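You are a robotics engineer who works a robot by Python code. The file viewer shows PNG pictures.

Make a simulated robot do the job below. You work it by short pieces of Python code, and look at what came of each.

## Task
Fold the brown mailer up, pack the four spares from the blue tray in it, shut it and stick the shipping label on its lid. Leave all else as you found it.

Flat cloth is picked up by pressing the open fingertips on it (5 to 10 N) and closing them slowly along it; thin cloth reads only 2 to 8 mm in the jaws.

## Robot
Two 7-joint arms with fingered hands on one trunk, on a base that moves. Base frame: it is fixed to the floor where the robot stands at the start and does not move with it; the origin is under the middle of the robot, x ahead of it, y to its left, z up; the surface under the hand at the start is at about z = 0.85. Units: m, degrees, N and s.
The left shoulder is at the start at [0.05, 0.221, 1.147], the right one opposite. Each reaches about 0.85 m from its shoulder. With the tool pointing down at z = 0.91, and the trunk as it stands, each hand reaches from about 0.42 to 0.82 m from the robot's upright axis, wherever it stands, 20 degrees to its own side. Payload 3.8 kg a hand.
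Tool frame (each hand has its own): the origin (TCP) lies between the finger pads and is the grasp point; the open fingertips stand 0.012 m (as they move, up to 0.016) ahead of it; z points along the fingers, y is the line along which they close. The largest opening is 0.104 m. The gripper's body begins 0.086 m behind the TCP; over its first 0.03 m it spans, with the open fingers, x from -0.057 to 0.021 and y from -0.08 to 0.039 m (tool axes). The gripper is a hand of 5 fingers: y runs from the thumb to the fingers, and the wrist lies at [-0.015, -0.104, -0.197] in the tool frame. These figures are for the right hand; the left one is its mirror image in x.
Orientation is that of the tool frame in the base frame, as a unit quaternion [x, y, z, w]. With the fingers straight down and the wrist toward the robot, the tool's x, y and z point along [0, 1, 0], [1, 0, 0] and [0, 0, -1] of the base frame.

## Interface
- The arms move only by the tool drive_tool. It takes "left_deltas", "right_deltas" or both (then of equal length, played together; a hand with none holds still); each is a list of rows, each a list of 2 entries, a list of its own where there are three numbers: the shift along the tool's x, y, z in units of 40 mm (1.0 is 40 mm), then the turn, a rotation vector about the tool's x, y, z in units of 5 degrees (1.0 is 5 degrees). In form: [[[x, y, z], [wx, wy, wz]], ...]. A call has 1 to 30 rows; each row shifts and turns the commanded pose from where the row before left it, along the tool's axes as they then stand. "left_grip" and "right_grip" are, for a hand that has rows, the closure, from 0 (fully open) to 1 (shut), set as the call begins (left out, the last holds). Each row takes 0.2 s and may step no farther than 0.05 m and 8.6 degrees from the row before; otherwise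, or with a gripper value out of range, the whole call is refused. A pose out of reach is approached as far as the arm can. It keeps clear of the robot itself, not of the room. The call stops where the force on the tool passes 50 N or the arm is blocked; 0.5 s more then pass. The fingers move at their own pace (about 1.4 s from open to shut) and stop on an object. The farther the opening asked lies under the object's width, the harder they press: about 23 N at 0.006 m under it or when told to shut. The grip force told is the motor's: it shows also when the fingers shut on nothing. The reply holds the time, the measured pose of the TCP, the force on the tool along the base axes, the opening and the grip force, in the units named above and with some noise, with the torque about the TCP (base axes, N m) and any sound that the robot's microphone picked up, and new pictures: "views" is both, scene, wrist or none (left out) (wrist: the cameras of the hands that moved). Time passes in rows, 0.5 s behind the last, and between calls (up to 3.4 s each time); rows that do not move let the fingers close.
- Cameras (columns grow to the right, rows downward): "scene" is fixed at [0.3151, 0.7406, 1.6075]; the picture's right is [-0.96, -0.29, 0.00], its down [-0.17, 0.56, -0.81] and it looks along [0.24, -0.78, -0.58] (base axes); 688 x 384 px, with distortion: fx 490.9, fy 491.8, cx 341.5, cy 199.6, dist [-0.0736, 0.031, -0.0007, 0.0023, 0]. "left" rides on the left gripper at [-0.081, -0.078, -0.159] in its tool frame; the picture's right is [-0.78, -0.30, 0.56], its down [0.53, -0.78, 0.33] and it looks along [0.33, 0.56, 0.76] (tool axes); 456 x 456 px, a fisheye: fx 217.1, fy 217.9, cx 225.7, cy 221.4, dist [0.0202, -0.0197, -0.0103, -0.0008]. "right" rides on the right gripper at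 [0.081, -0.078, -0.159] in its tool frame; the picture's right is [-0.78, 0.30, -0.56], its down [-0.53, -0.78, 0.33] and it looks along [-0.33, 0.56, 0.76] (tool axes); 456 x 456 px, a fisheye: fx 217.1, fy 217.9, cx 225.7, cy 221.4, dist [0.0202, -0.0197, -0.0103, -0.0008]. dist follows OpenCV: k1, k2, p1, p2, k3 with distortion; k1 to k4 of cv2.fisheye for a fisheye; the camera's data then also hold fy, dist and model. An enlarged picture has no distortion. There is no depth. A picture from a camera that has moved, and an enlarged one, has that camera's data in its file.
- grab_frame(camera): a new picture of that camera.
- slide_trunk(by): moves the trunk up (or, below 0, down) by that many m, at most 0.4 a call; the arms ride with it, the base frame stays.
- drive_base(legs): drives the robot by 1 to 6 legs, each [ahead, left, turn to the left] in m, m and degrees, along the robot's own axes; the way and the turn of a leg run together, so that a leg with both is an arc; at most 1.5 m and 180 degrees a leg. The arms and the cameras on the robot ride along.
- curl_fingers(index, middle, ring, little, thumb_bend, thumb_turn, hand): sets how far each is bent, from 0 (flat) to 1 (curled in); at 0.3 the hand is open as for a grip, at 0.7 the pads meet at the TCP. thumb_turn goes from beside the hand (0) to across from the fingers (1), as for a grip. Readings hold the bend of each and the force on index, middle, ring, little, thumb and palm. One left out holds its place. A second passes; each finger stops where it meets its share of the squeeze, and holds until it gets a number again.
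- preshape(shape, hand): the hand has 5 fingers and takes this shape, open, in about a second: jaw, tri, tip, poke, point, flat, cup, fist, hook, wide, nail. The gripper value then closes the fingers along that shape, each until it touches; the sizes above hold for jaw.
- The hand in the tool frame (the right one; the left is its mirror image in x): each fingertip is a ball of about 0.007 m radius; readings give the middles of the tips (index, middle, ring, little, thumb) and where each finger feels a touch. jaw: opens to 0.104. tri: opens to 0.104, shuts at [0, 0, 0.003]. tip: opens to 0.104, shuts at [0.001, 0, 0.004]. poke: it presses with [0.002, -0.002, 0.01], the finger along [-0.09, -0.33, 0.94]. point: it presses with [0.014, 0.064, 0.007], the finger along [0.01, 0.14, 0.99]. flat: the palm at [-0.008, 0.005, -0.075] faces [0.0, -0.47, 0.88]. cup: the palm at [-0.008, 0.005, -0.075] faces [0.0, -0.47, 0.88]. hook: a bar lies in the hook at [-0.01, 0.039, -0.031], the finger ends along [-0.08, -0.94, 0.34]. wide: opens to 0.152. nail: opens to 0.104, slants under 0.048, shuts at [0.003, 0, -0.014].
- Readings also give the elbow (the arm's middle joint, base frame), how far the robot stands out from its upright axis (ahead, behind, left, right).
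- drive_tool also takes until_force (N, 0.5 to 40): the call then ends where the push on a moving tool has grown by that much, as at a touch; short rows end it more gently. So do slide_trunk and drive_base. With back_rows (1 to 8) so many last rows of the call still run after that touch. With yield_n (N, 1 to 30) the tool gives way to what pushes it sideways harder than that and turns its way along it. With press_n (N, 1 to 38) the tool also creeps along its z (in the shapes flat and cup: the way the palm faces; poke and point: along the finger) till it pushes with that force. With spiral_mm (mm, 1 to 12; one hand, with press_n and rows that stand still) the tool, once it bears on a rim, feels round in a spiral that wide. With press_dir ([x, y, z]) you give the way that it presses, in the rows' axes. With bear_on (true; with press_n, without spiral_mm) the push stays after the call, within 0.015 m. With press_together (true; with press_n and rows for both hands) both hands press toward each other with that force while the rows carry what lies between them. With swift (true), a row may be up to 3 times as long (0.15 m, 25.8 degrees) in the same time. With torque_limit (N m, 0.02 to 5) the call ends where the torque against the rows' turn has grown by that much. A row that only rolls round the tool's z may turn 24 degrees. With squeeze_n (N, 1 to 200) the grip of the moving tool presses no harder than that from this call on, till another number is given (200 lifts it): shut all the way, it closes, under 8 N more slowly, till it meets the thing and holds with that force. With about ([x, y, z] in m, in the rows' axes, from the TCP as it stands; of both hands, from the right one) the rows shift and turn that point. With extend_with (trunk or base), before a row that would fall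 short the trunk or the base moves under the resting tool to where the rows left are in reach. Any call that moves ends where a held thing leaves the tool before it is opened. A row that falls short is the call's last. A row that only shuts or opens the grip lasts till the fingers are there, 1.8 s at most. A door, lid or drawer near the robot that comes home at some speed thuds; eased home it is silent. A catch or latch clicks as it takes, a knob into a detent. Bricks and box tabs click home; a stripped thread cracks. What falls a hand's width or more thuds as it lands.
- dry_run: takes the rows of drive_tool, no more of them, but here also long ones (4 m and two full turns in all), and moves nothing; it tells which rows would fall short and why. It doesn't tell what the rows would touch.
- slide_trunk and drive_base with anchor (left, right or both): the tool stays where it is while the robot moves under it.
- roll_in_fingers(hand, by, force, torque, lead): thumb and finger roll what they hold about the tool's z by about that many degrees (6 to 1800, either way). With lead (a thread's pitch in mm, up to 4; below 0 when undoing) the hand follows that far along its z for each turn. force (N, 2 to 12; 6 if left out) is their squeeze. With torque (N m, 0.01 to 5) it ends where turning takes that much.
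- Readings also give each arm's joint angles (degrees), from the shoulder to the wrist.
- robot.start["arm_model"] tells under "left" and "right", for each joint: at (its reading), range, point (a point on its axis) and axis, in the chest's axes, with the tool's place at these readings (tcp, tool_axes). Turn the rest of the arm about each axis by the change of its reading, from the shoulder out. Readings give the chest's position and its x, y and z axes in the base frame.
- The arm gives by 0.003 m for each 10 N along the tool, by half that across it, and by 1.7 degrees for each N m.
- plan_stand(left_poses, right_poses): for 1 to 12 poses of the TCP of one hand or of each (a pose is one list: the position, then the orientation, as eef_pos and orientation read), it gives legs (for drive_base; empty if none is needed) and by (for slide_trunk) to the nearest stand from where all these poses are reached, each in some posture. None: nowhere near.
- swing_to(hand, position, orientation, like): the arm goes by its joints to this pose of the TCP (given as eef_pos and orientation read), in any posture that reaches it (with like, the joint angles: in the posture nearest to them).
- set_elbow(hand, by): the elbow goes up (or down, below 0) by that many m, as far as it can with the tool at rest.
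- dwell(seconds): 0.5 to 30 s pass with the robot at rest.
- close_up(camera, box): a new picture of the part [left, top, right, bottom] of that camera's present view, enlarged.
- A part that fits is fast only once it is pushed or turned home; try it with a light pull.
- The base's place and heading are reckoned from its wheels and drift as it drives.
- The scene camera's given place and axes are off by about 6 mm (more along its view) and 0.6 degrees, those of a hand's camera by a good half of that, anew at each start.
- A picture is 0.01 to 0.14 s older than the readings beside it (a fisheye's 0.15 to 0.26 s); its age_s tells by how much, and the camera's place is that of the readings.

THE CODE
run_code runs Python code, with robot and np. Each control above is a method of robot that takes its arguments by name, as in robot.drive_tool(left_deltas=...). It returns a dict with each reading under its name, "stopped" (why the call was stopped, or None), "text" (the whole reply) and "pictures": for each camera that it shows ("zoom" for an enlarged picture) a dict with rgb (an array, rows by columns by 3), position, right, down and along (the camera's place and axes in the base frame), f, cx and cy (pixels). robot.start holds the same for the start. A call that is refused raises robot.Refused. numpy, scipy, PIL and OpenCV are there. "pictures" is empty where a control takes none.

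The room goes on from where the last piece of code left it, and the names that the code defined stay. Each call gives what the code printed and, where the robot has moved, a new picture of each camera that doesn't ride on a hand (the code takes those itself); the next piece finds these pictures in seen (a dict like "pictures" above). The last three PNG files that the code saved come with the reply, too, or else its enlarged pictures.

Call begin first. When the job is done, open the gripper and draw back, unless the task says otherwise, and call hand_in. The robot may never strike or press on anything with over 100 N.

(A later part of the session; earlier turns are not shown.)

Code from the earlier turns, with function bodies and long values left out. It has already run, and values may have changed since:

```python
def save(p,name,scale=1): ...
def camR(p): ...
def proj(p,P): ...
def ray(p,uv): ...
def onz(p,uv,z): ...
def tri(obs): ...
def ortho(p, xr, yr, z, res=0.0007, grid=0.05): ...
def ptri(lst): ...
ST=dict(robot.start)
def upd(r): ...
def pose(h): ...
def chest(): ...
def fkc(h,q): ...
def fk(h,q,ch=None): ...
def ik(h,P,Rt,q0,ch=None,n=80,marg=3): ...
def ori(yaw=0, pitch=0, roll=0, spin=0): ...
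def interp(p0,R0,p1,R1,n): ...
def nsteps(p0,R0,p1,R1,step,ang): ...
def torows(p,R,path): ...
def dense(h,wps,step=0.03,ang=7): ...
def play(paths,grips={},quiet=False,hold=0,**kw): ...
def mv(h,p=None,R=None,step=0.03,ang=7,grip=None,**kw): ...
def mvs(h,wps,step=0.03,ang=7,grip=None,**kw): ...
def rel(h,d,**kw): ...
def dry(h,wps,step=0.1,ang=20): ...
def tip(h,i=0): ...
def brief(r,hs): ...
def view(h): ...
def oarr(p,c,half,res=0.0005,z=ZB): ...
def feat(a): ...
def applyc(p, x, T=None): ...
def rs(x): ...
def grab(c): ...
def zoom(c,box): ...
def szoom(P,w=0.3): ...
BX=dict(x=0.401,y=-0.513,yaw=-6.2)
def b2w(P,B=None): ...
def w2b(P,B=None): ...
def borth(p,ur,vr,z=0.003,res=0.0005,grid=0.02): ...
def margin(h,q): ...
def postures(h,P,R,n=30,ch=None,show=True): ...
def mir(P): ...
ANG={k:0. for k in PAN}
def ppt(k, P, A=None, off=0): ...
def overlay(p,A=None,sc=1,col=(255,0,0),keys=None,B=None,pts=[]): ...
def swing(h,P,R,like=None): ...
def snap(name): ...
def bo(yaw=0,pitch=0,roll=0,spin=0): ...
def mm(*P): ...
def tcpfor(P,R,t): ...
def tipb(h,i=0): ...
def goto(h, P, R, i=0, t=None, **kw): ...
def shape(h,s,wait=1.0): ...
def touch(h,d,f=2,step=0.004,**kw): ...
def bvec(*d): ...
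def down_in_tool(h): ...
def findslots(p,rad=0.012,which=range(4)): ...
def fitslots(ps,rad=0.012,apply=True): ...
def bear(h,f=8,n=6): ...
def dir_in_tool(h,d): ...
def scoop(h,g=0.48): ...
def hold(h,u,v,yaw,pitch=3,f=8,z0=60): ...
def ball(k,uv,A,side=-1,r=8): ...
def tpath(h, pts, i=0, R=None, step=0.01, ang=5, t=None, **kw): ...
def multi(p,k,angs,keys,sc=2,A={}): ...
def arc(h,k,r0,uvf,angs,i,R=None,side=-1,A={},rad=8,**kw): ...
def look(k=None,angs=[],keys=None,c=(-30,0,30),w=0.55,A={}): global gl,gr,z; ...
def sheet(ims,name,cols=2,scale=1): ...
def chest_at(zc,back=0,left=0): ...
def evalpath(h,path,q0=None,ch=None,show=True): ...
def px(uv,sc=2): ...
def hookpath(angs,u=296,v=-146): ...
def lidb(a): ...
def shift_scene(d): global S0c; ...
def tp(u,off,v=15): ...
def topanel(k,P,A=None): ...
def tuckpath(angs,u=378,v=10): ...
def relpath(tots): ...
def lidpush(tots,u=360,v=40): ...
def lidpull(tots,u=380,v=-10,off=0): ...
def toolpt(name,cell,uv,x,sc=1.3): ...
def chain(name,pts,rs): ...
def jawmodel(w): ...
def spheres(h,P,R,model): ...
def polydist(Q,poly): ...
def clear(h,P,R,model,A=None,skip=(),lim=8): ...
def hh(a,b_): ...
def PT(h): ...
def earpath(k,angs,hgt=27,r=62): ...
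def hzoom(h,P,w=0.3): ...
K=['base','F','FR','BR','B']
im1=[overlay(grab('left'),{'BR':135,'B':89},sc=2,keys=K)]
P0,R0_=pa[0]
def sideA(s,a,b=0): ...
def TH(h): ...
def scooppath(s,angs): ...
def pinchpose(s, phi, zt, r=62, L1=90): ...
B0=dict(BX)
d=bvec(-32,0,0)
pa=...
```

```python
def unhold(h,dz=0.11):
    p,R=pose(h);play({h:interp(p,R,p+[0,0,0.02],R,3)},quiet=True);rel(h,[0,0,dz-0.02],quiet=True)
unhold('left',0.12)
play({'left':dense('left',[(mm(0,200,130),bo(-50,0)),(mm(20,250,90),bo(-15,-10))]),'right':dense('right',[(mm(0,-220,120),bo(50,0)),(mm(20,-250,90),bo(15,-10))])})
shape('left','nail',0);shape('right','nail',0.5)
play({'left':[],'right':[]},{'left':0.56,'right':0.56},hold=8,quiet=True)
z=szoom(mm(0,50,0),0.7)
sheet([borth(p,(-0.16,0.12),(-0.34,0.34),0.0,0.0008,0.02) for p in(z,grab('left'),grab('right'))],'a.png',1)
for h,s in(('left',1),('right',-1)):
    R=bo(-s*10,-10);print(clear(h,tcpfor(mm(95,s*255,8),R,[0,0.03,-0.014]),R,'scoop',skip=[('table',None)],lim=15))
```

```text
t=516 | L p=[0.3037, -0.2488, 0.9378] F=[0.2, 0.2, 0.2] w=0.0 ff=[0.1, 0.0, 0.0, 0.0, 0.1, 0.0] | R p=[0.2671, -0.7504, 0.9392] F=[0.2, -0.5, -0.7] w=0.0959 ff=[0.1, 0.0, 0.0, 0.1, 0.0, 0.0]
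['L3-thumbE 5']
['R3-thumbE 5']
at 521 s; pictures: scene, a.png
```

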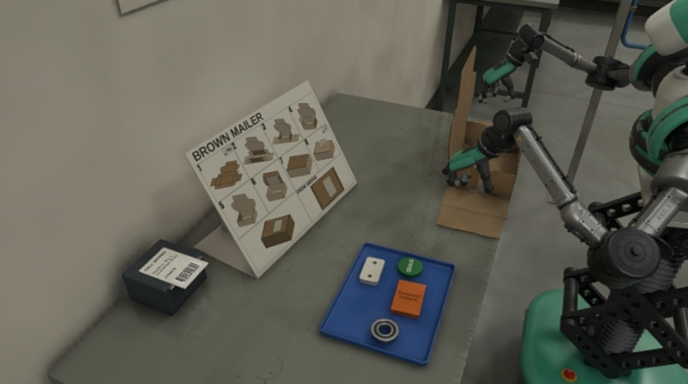

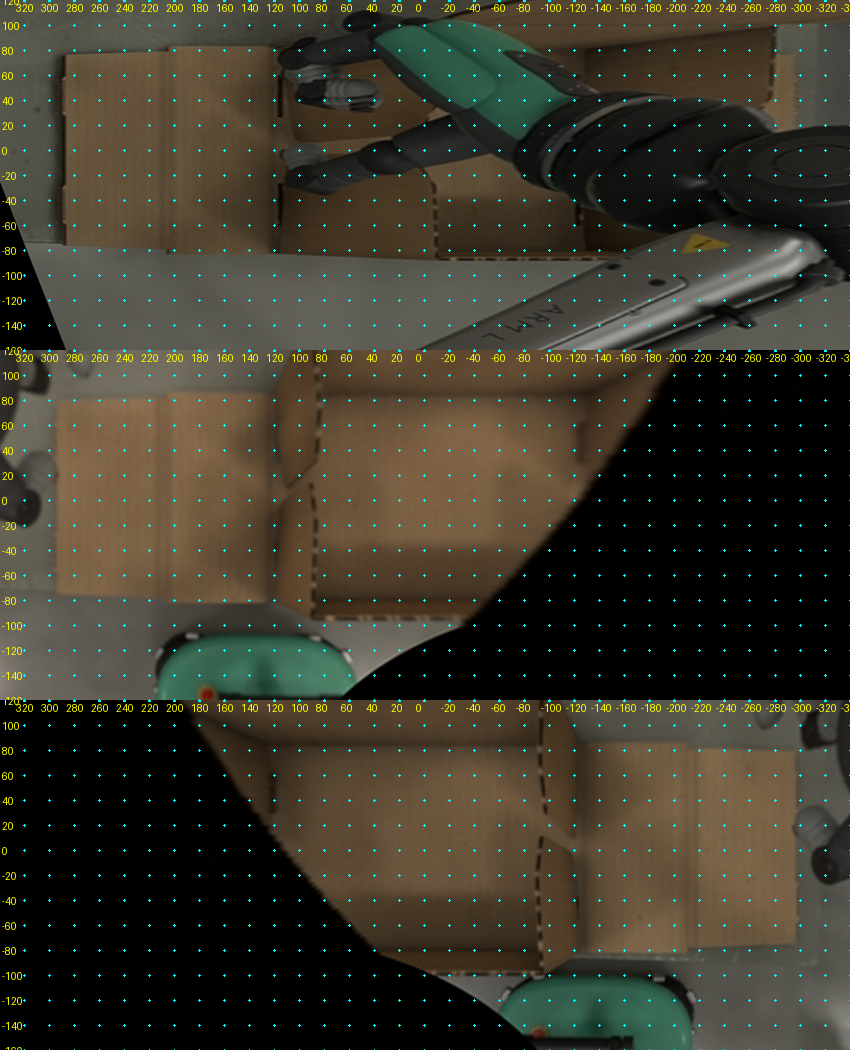

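```python
for h,s in(('left',1),('right',-1)):
    R=bo(-s*8,-10);goto(h,mm(97,s*255,40),R,quiet=True);goto(h,mm(97,s*255,17),R,quiet=True);touch(h,[0,0,-0.02],2,quiet=True);print(tipb(h))
d=bvec(-30,0,0);B2=dict(x=BX['x']+d[0],y=BX['y']+d[1],yaw=-5.95);pa={}
for h,v in(('left',0.255),('right',-0.255)):
    p,R=pose(h);t=tip(h);d=b2w([0.083,v,0],B2)-t;d[2]=0
    pa[h]=interp(p,R,p+d,R,16)
play(pa,press_n=1.5,press_dir=down_in_tool('left'))
play({h:dense(h,[(pose(h)[0]+bvec(10,0,2),None),(pose(h)[0]+bvec(10,0,80),None)]) for h in('left','right')})
BX.update(B2)
play({'left':dense('left',[(mm(-10,290,100),bo(-55,10))]),'right':dense('right',[(mm(-10,-260,130),bo(70,3))])},quiet=True)
scoop('left');shape('right','point',1.0)
z=szoom(mm(0,50,0),0.7)
sheet([borth(p,(-0.16,0.12),(-0.34,0.34),0.002,0.0007,0.02) for p in(z,grab('left'),grab('right'))],'a.png',1)
```

```text
t=524 | L p=[0.3518, -0.2461, 0.8493] F=[0.5, -0.3, 0.3] w=0.0446 ff=[0.6, 0.0, 0.1, 0.0, 0.0, 0.0] touch=[(0, [-0.0047, 0.0267, -0.0063])] || stopped in row 4 (left hand): the force on the tool changed by as much as was asked; the commanded pose now lies on the row's line, as far along as the tool got
[ 97.8 253.4   8.2]
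t=528 | R p=[0.3116, -0.7631, 0.85] F=[0.2, 0.0, 0.6] w=0.046 ff=[0.6, 0.0, 0.0, 0.0, 0.0, 0.0] touch=[(0, [0.0046, 0.0269, -0.0054])] || stopped in row 4 (right hand): the force on the tool changed by as much as was asked; the commanded pose now lies on the row's line, as far along as the tool got
[  96.5 -254.9    8.6]
t=531 | L p=[0.3141, -0.2426, 0.8483] F=[1.3, -1.0, 2.4] w=0.0444 ff=[1.7, 0.0, 0.0, 0.1, 0.0, 0.0] touch=[(0, [-0.0051, 0.027, -0.0061])] | R p=[0.2585, -0.7615, 0.8488] F=[1.4, 0.9, 3.1] w=0.0461 ff=[3.2, 0.1, 0.1, 0.1, 0.0, 0.1] touch=[(0, [0.0042, 0.0267, -0.0069])]
t=533 | L p=[0.3262, -0.243, 0.9281] F=[-0.6, -0.1, -0.2] w=0.0441 ff=[0.1, 0.1, 0.0, 0.0, 0.0, 0.0] | R p=[0.2677, -0.7625, 0.928] F=[0.1, -0.5, 0.8] w=0.0453 ff=[0.0, 0.0, 0.0, 0.0, 0.0, 0.0]
at 544 s; pictures: scene, a.png
```

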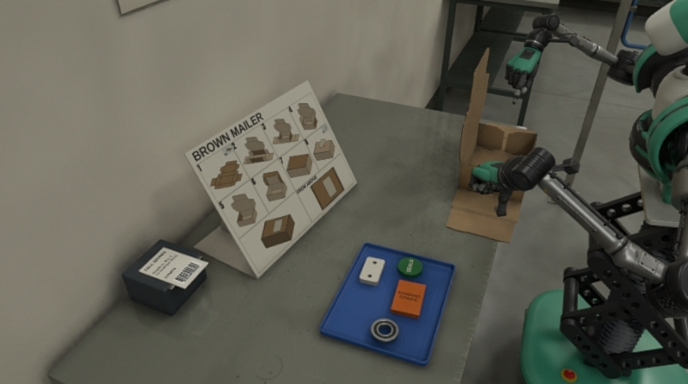

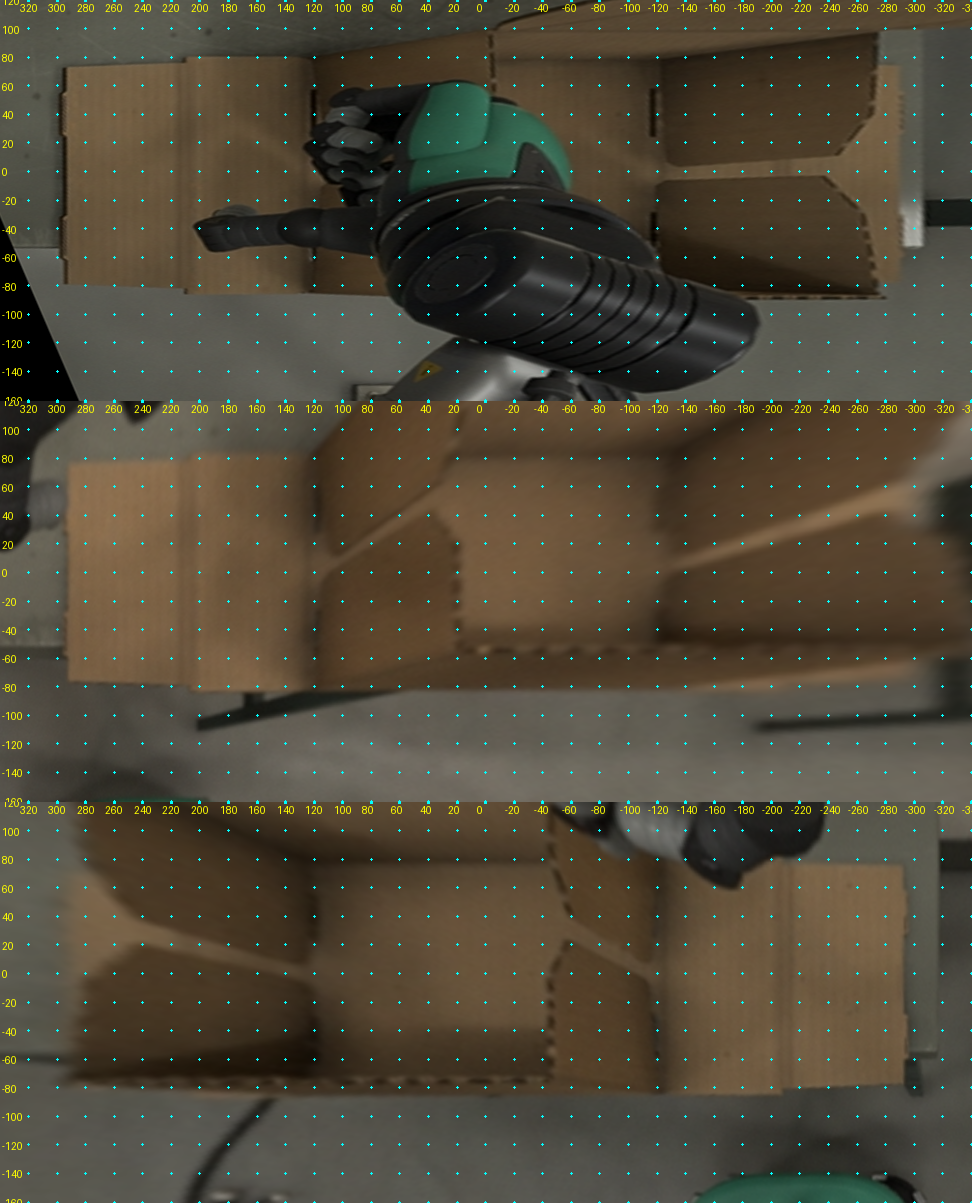

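```python
BX['x']-=0.001
tpath('right',[mm(-5,-12,125)],0,bo(85,3),step=0.03,quiet=True);hold('right',0,-12,85,f=12,z0=60)
Rs=bo(-60,12);print(ST['left_fingertips'][4])
tpath('left',[mm(-85,318,60),mm(-85,316,-10)],4,Rs,step=0.012,until_force=3);print(tipb('left',4))
tpath('left',[mm(-68,282,-11)],4,Rs,step=0.005,until_force=3);print(tipb('left',4))
pa=scooppath(1,[(1,0),(6,3),(12,6)]);tpath('left',pa,4,step=0.006,hold=2);print(ST['left_mean force'])
look(A=sideA(1,12,6),c=(0,200,30),w=0.45,keys=['L1','L2','L3','FL','BL'])
```

```text
t=549 | R p=[0.2375, -0.5711, 0.8551] F=[-0.2, -1.3, 0.8] w=0.096 ff=[1.0, 0.0, 0.1, 0.0, 0.0, 0.1] touch=[(0, [0.0139, 0.0616, 0.0052])] || stopped in row 4 (right hand): the force on the tool changed by as much as was asked; the commanded pose now lies on the row's line, as far along as the tool got
t=551 | R p=[0.2377, -0.5716, 0.8523] F=[-0.3, -2.2, 10.0] w=0.0 ff=[9.6, 0.0, 0.1, 0.0, 0.1, 0.0] touch=[(0, [0.015, 0.0659, 0.0044])]
hold [ 1.8 -9.4  7.8]
[-0.0005, -0.035, -0.0101]
t=558 | L p=[0.1985, -0.2068, 0.8388] F=[-0.4, 0.2, 0.4] w=0.0409 ff=[0.0, 0.0, 0.1, 0.0, 0.0, 0.0]
[-86.  315.4  -8.5]
t=560 | L p=[0.2135, -0.2416, 0.8346] F=[0.5, 1.3, -0.1] w=0.041 ff=[0.1, 0.0, 0.0, 0.1, 0.6, 0.1] touch=[(4, [-0.0024, -0.0438, -0.0261])]
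[-67.2 282.5 -12.7]
t=562 | L p=[0.2118, -0.2467, 0.8791] F=[0.4, -0.1, -0.5] w=0.0409 ff=[0.1, 0.1, 0.0, 0.0, 0.7, 0.0] touch=[(4, [-0.0013, -0.0342, -0.0183])]
[-0.16, 0.01, -0.65]
at 562 s; pictures: scene, a.png, b.png
```

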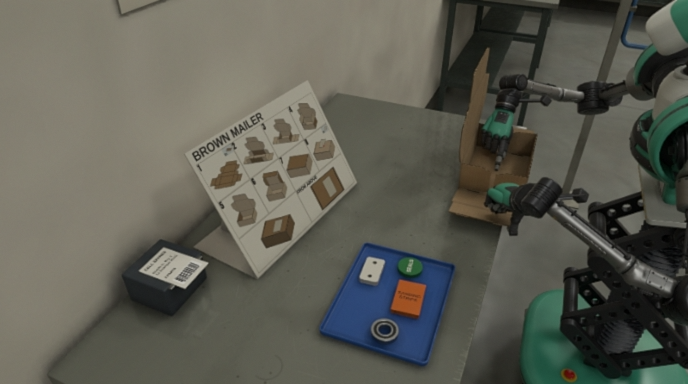

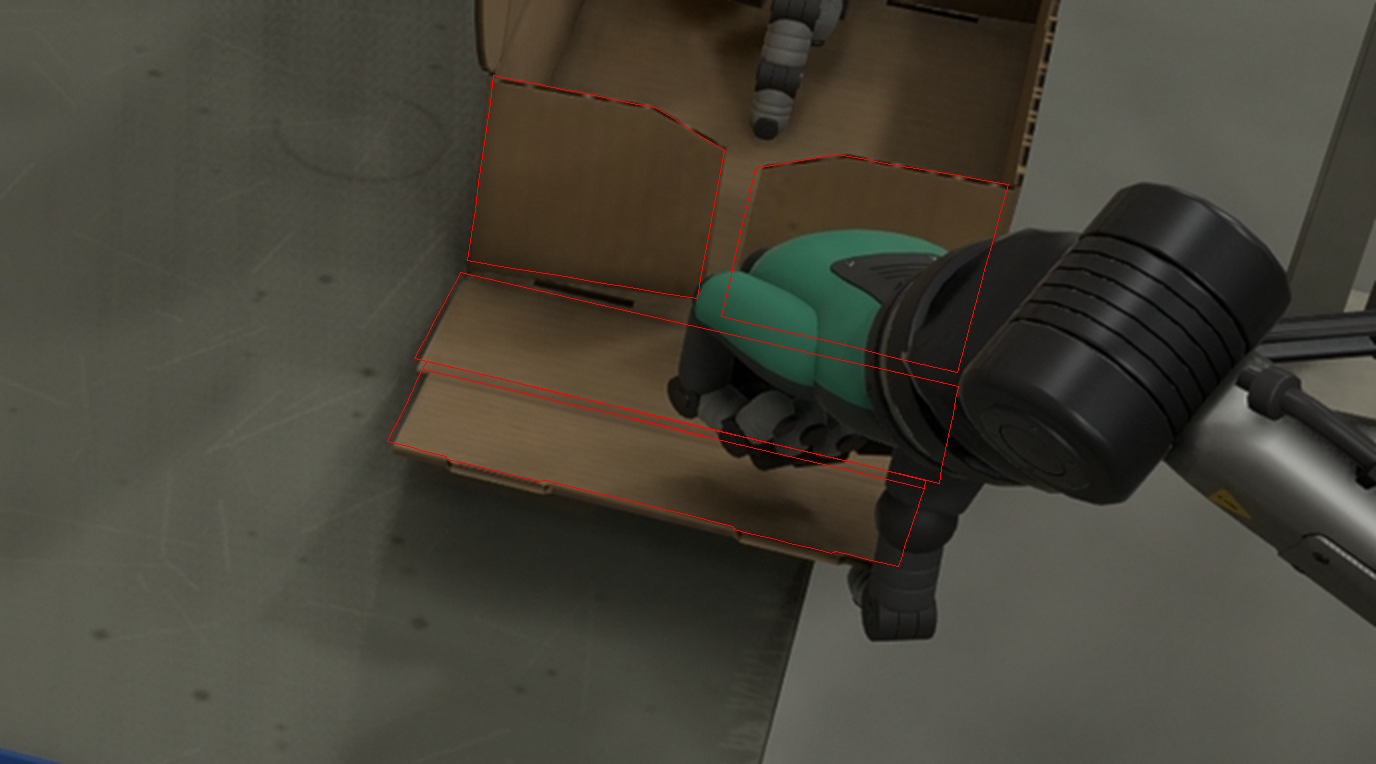

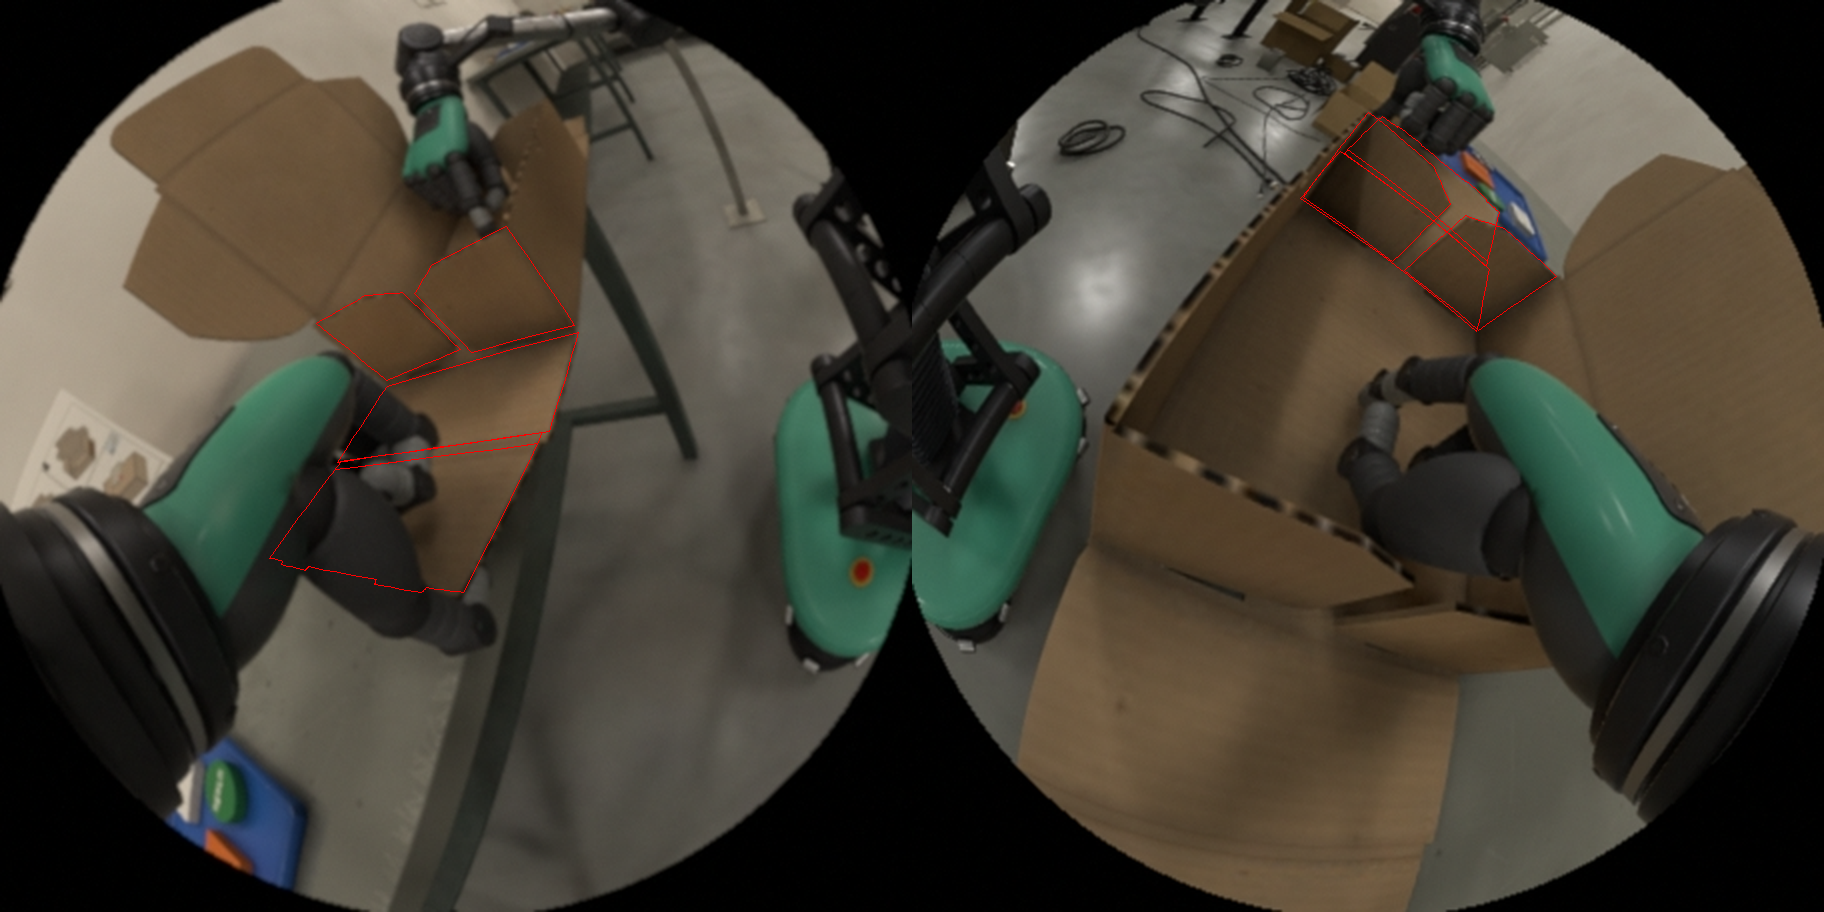

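```python
pa=scooppath(1,[(15,7),(19,9),(23,11),(27,13),(30,14),(36,15),(42,16),(48,17),(55,17)]);tpath('left',pa,4,step=0.01,hold=2);print(ST['left_mean force'])
look(A=sideA(1,55,17),c=(20,180,80),w=0.45,keys=['L1','L2','L3','WL'])
```

```text
t=566 | L p=[0.2548, -0.331, 0.9841] F=[-0.5, 1.1, -1.1] w=0.0413 ff=[0.0, 0.0, 0.0, 0.0, 0.8, 0.1] touch=[(4, [0.0005, -0.0286, -0.0113])]
[-0.32, 0.35, -0.76]
at 566 s; pictures: scene, a.png, b.png
```

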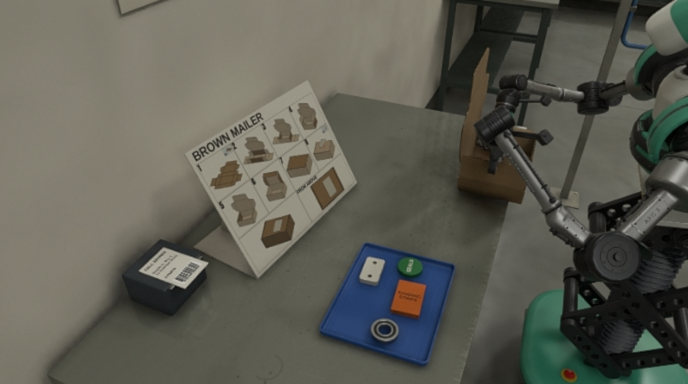

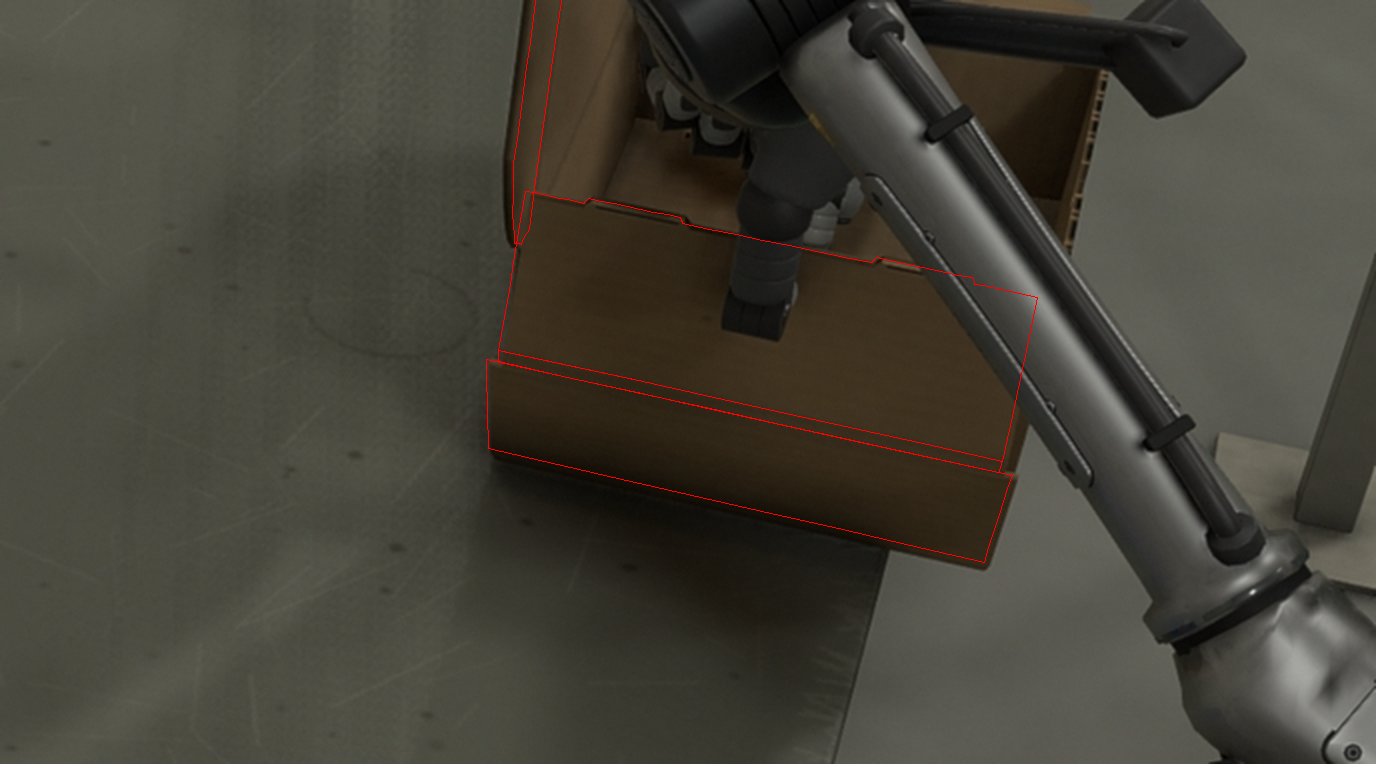

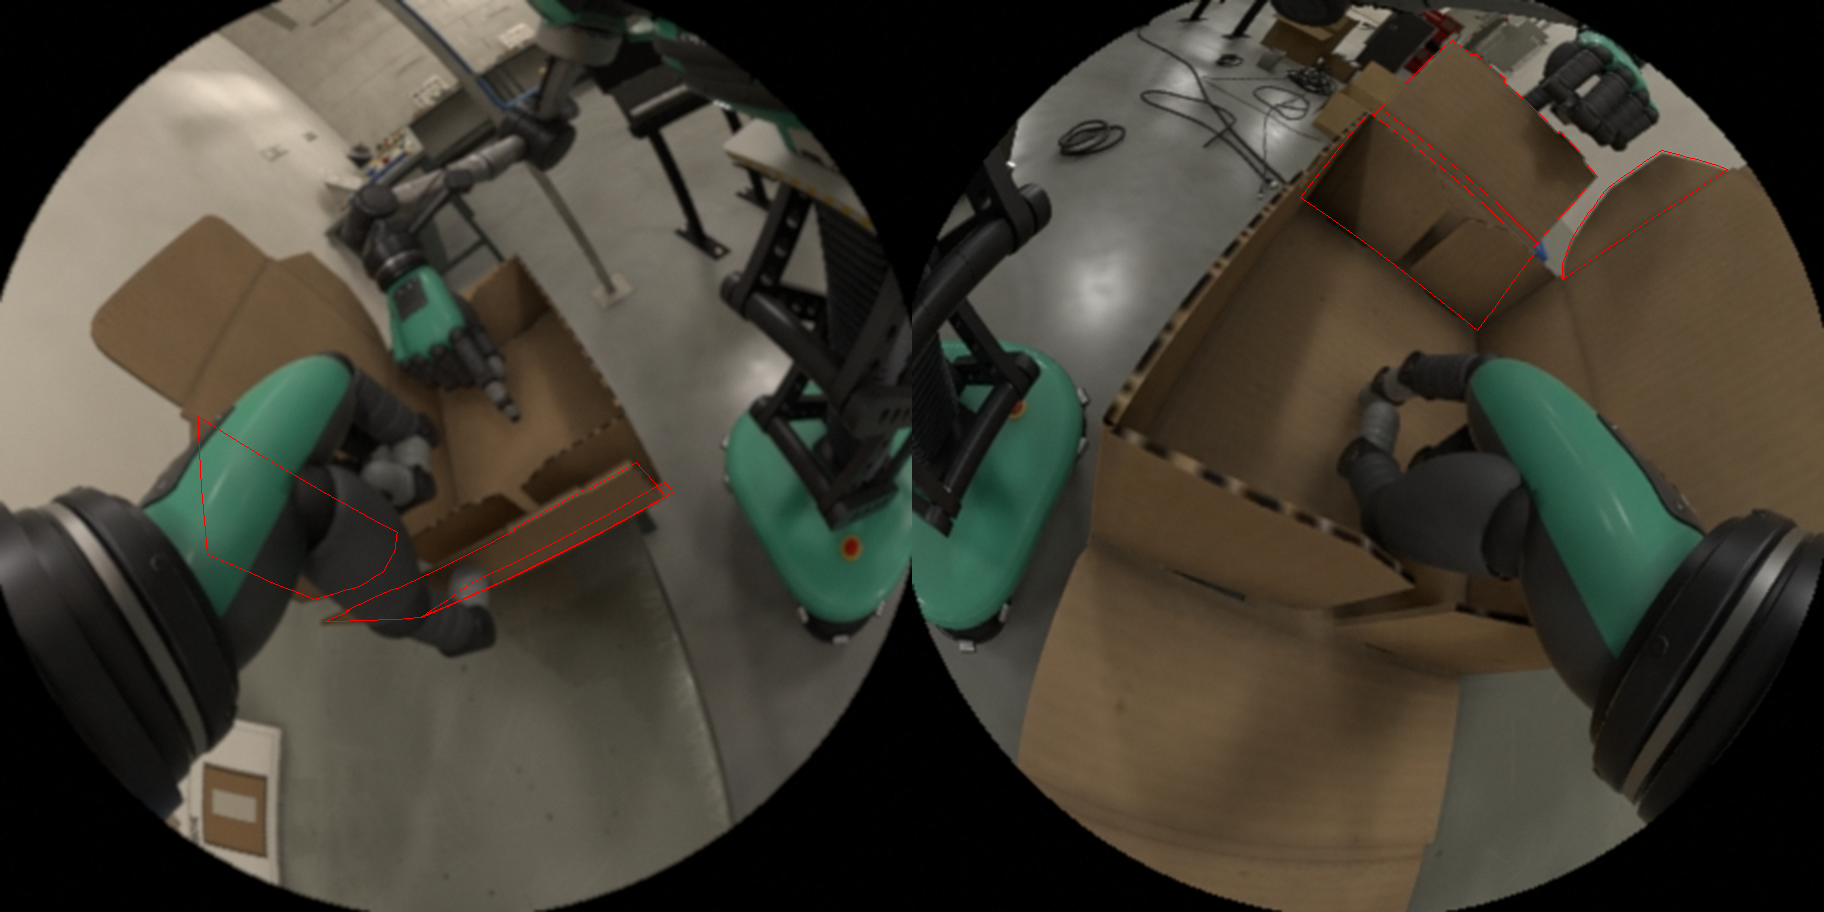

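```python
pa=scooppath(1,[(62,17),(69,18),(76,18),(83,18),(90,19),(90,30),(90,40),(90,50)]);tpath('left',pa,4,step=0.01,hold=2,until_force=4);print(ST.get('left_mean force'))
look(A=sideA(1,90,50),c=(0,110,80),w=0.4,keys=['L1','L2','L3','WL'])
```

```text
t=573 | L p=[0.2411, -0.4571, 0.9848] F=[0.4, 1.4, -0.4] w=0.0414 ff=[0.1, 0.0, 0.1, 0.0, 1.7, 0.1] touch=[(4, [0.0042, -0.0319, -0.0013])]
[0.29, 1.89, 0.97]
at 573 s; pictures: scene, a.png, b.png
```

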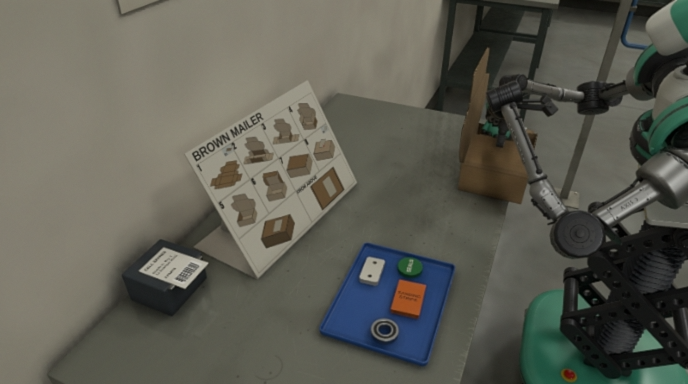

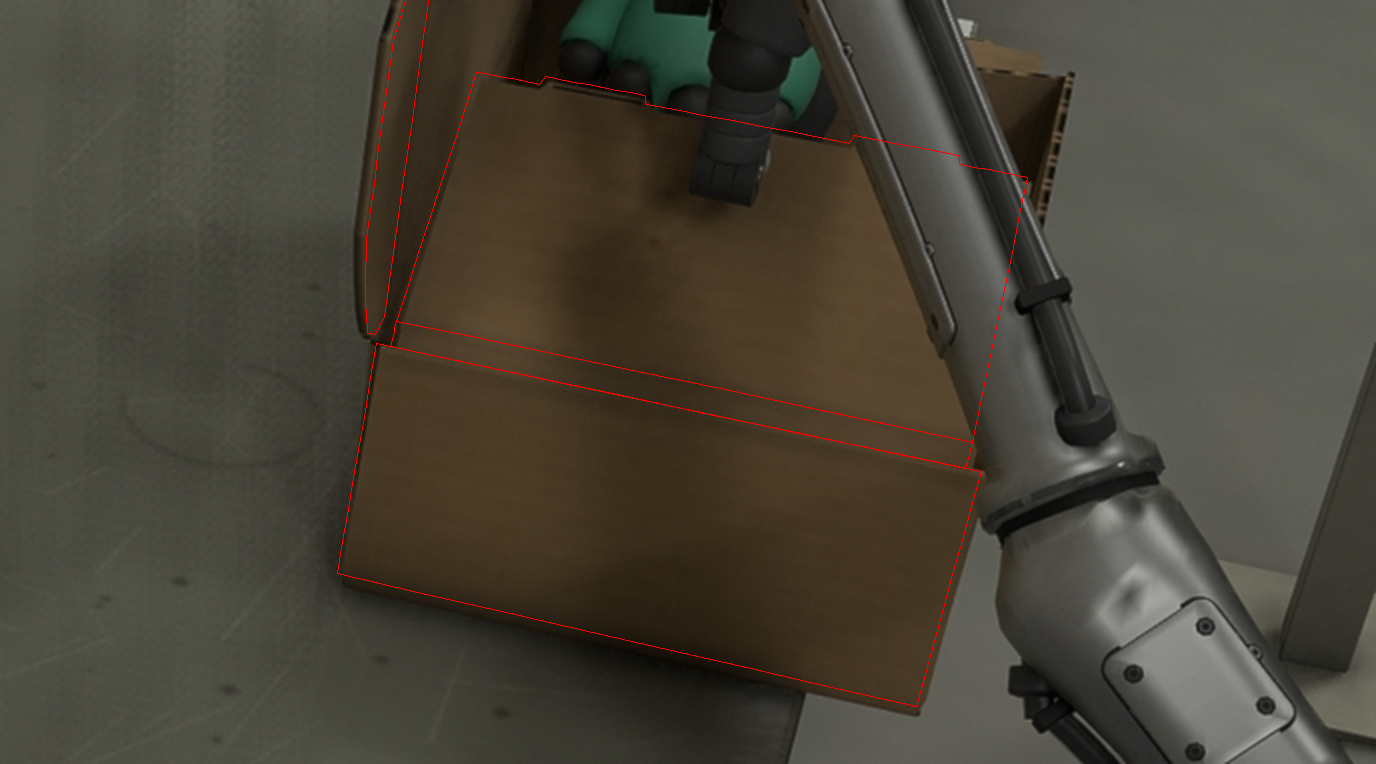

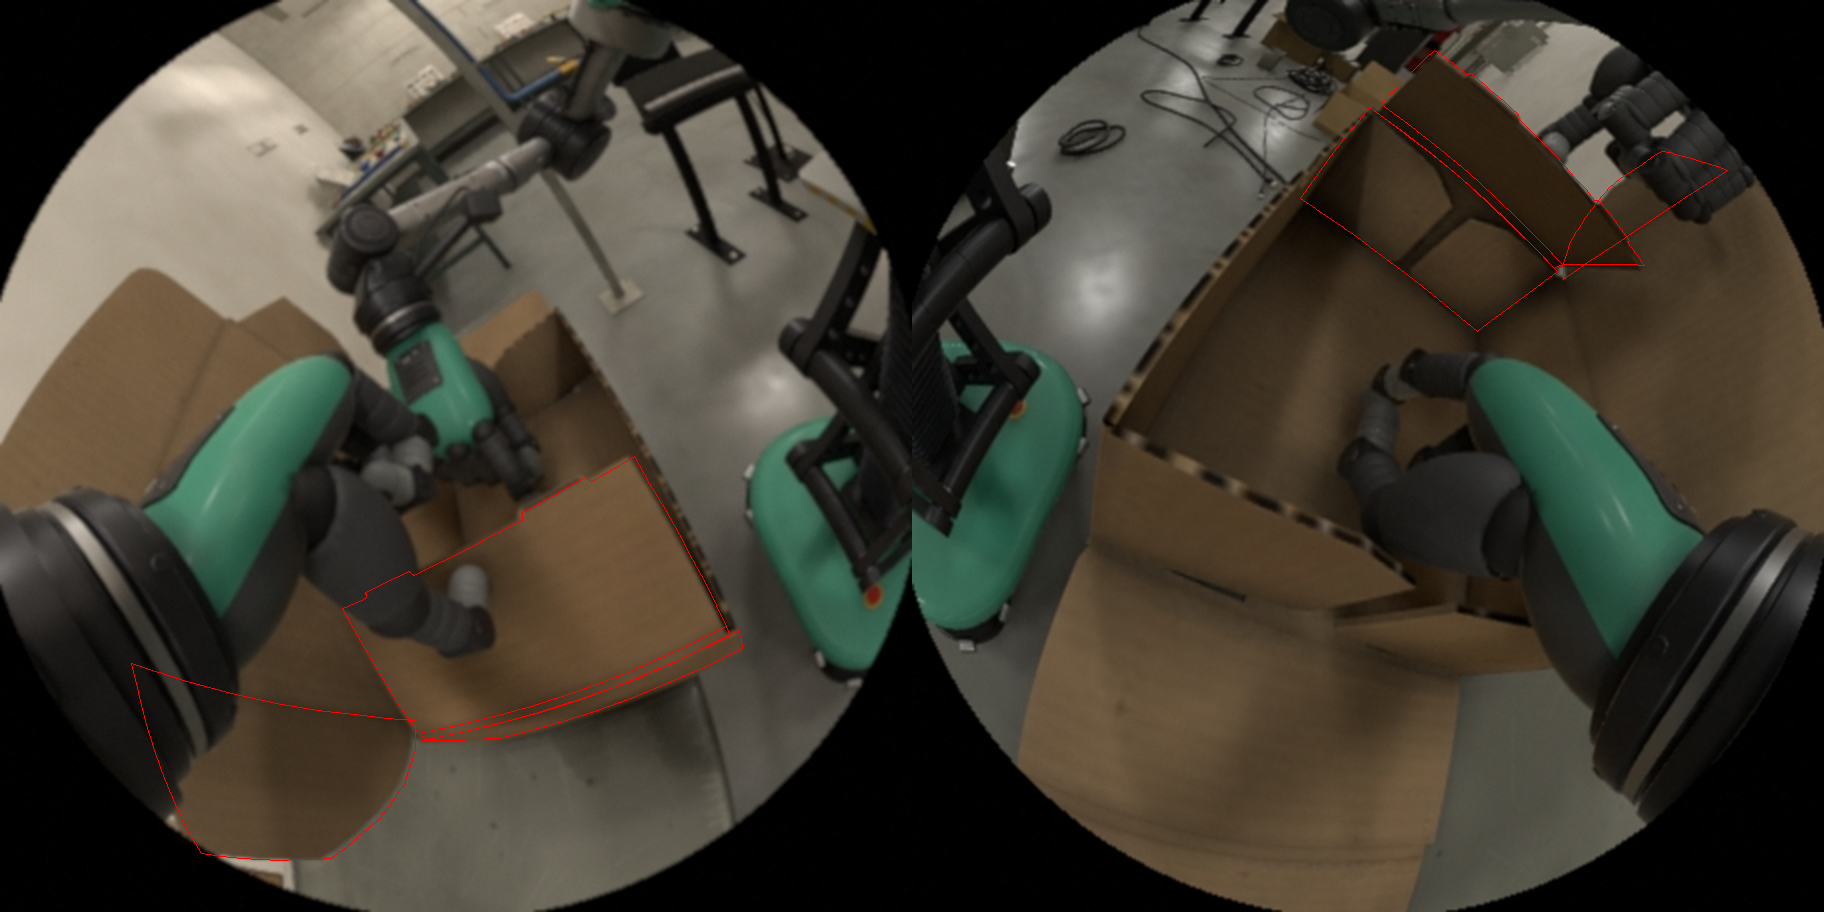

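```python
def sp2(s,angs):
    k='L' if s>0 else 'R'
    return [(ball(k+'3',(0,s*280),sideA(s,a,b),-1,8.5),bo(-s*88,np.interp(a+b,[90,140,185],[15,12,3]))) for a,b in angs]
tpath('left',sp2(1,[(90,60),(90,70),(90,80),(90,88),(90,95)]),4,step=0.01,hold=3,until_force=5);print(ST.get('left_mean force'))
K=['L1','L2','L3'];im1=[overlay(grab(c),sideA(1,90,95),sc=2,keys=K) for c in('left','right')]
tpath('left',sp2(1,[(90,80),(88,65),(82,52),(72,42),(60,35),(48,28),(40,22)]),4,step=0.015)
z=szoom(mm(0,150,70),0.45)
im1+=[overlay(grab(c),sideA(1,50,35),sc=2,keys=K) for c in('left','right')]
sheet(im1,'a.png',2);overlay(z,sideA(1,50,35),sc=2,keys=K).save('b.png')
```

```text
t=576 | L p=[0.2381, -0.4806, 0.9334] F=[0.5, 0.5, 1.5] w=0.0411 ff=[0.0, 0.0, 0.0, 0.0, 1.3, 0.0] touch=[(4, [0.0035, -0.0308, -0.0021])]
[0.12, 0.39, 1.21]
t=580 | L p=[0.2597, -0.3028, 0.9628] F=[0.2, 0.0, 0.5] w=0.0413 ff=[0.0, 0.1, 0.0, 0.0, 0.0, 0.0]
at 580 s; pictures: scene, a.png, b.png
```

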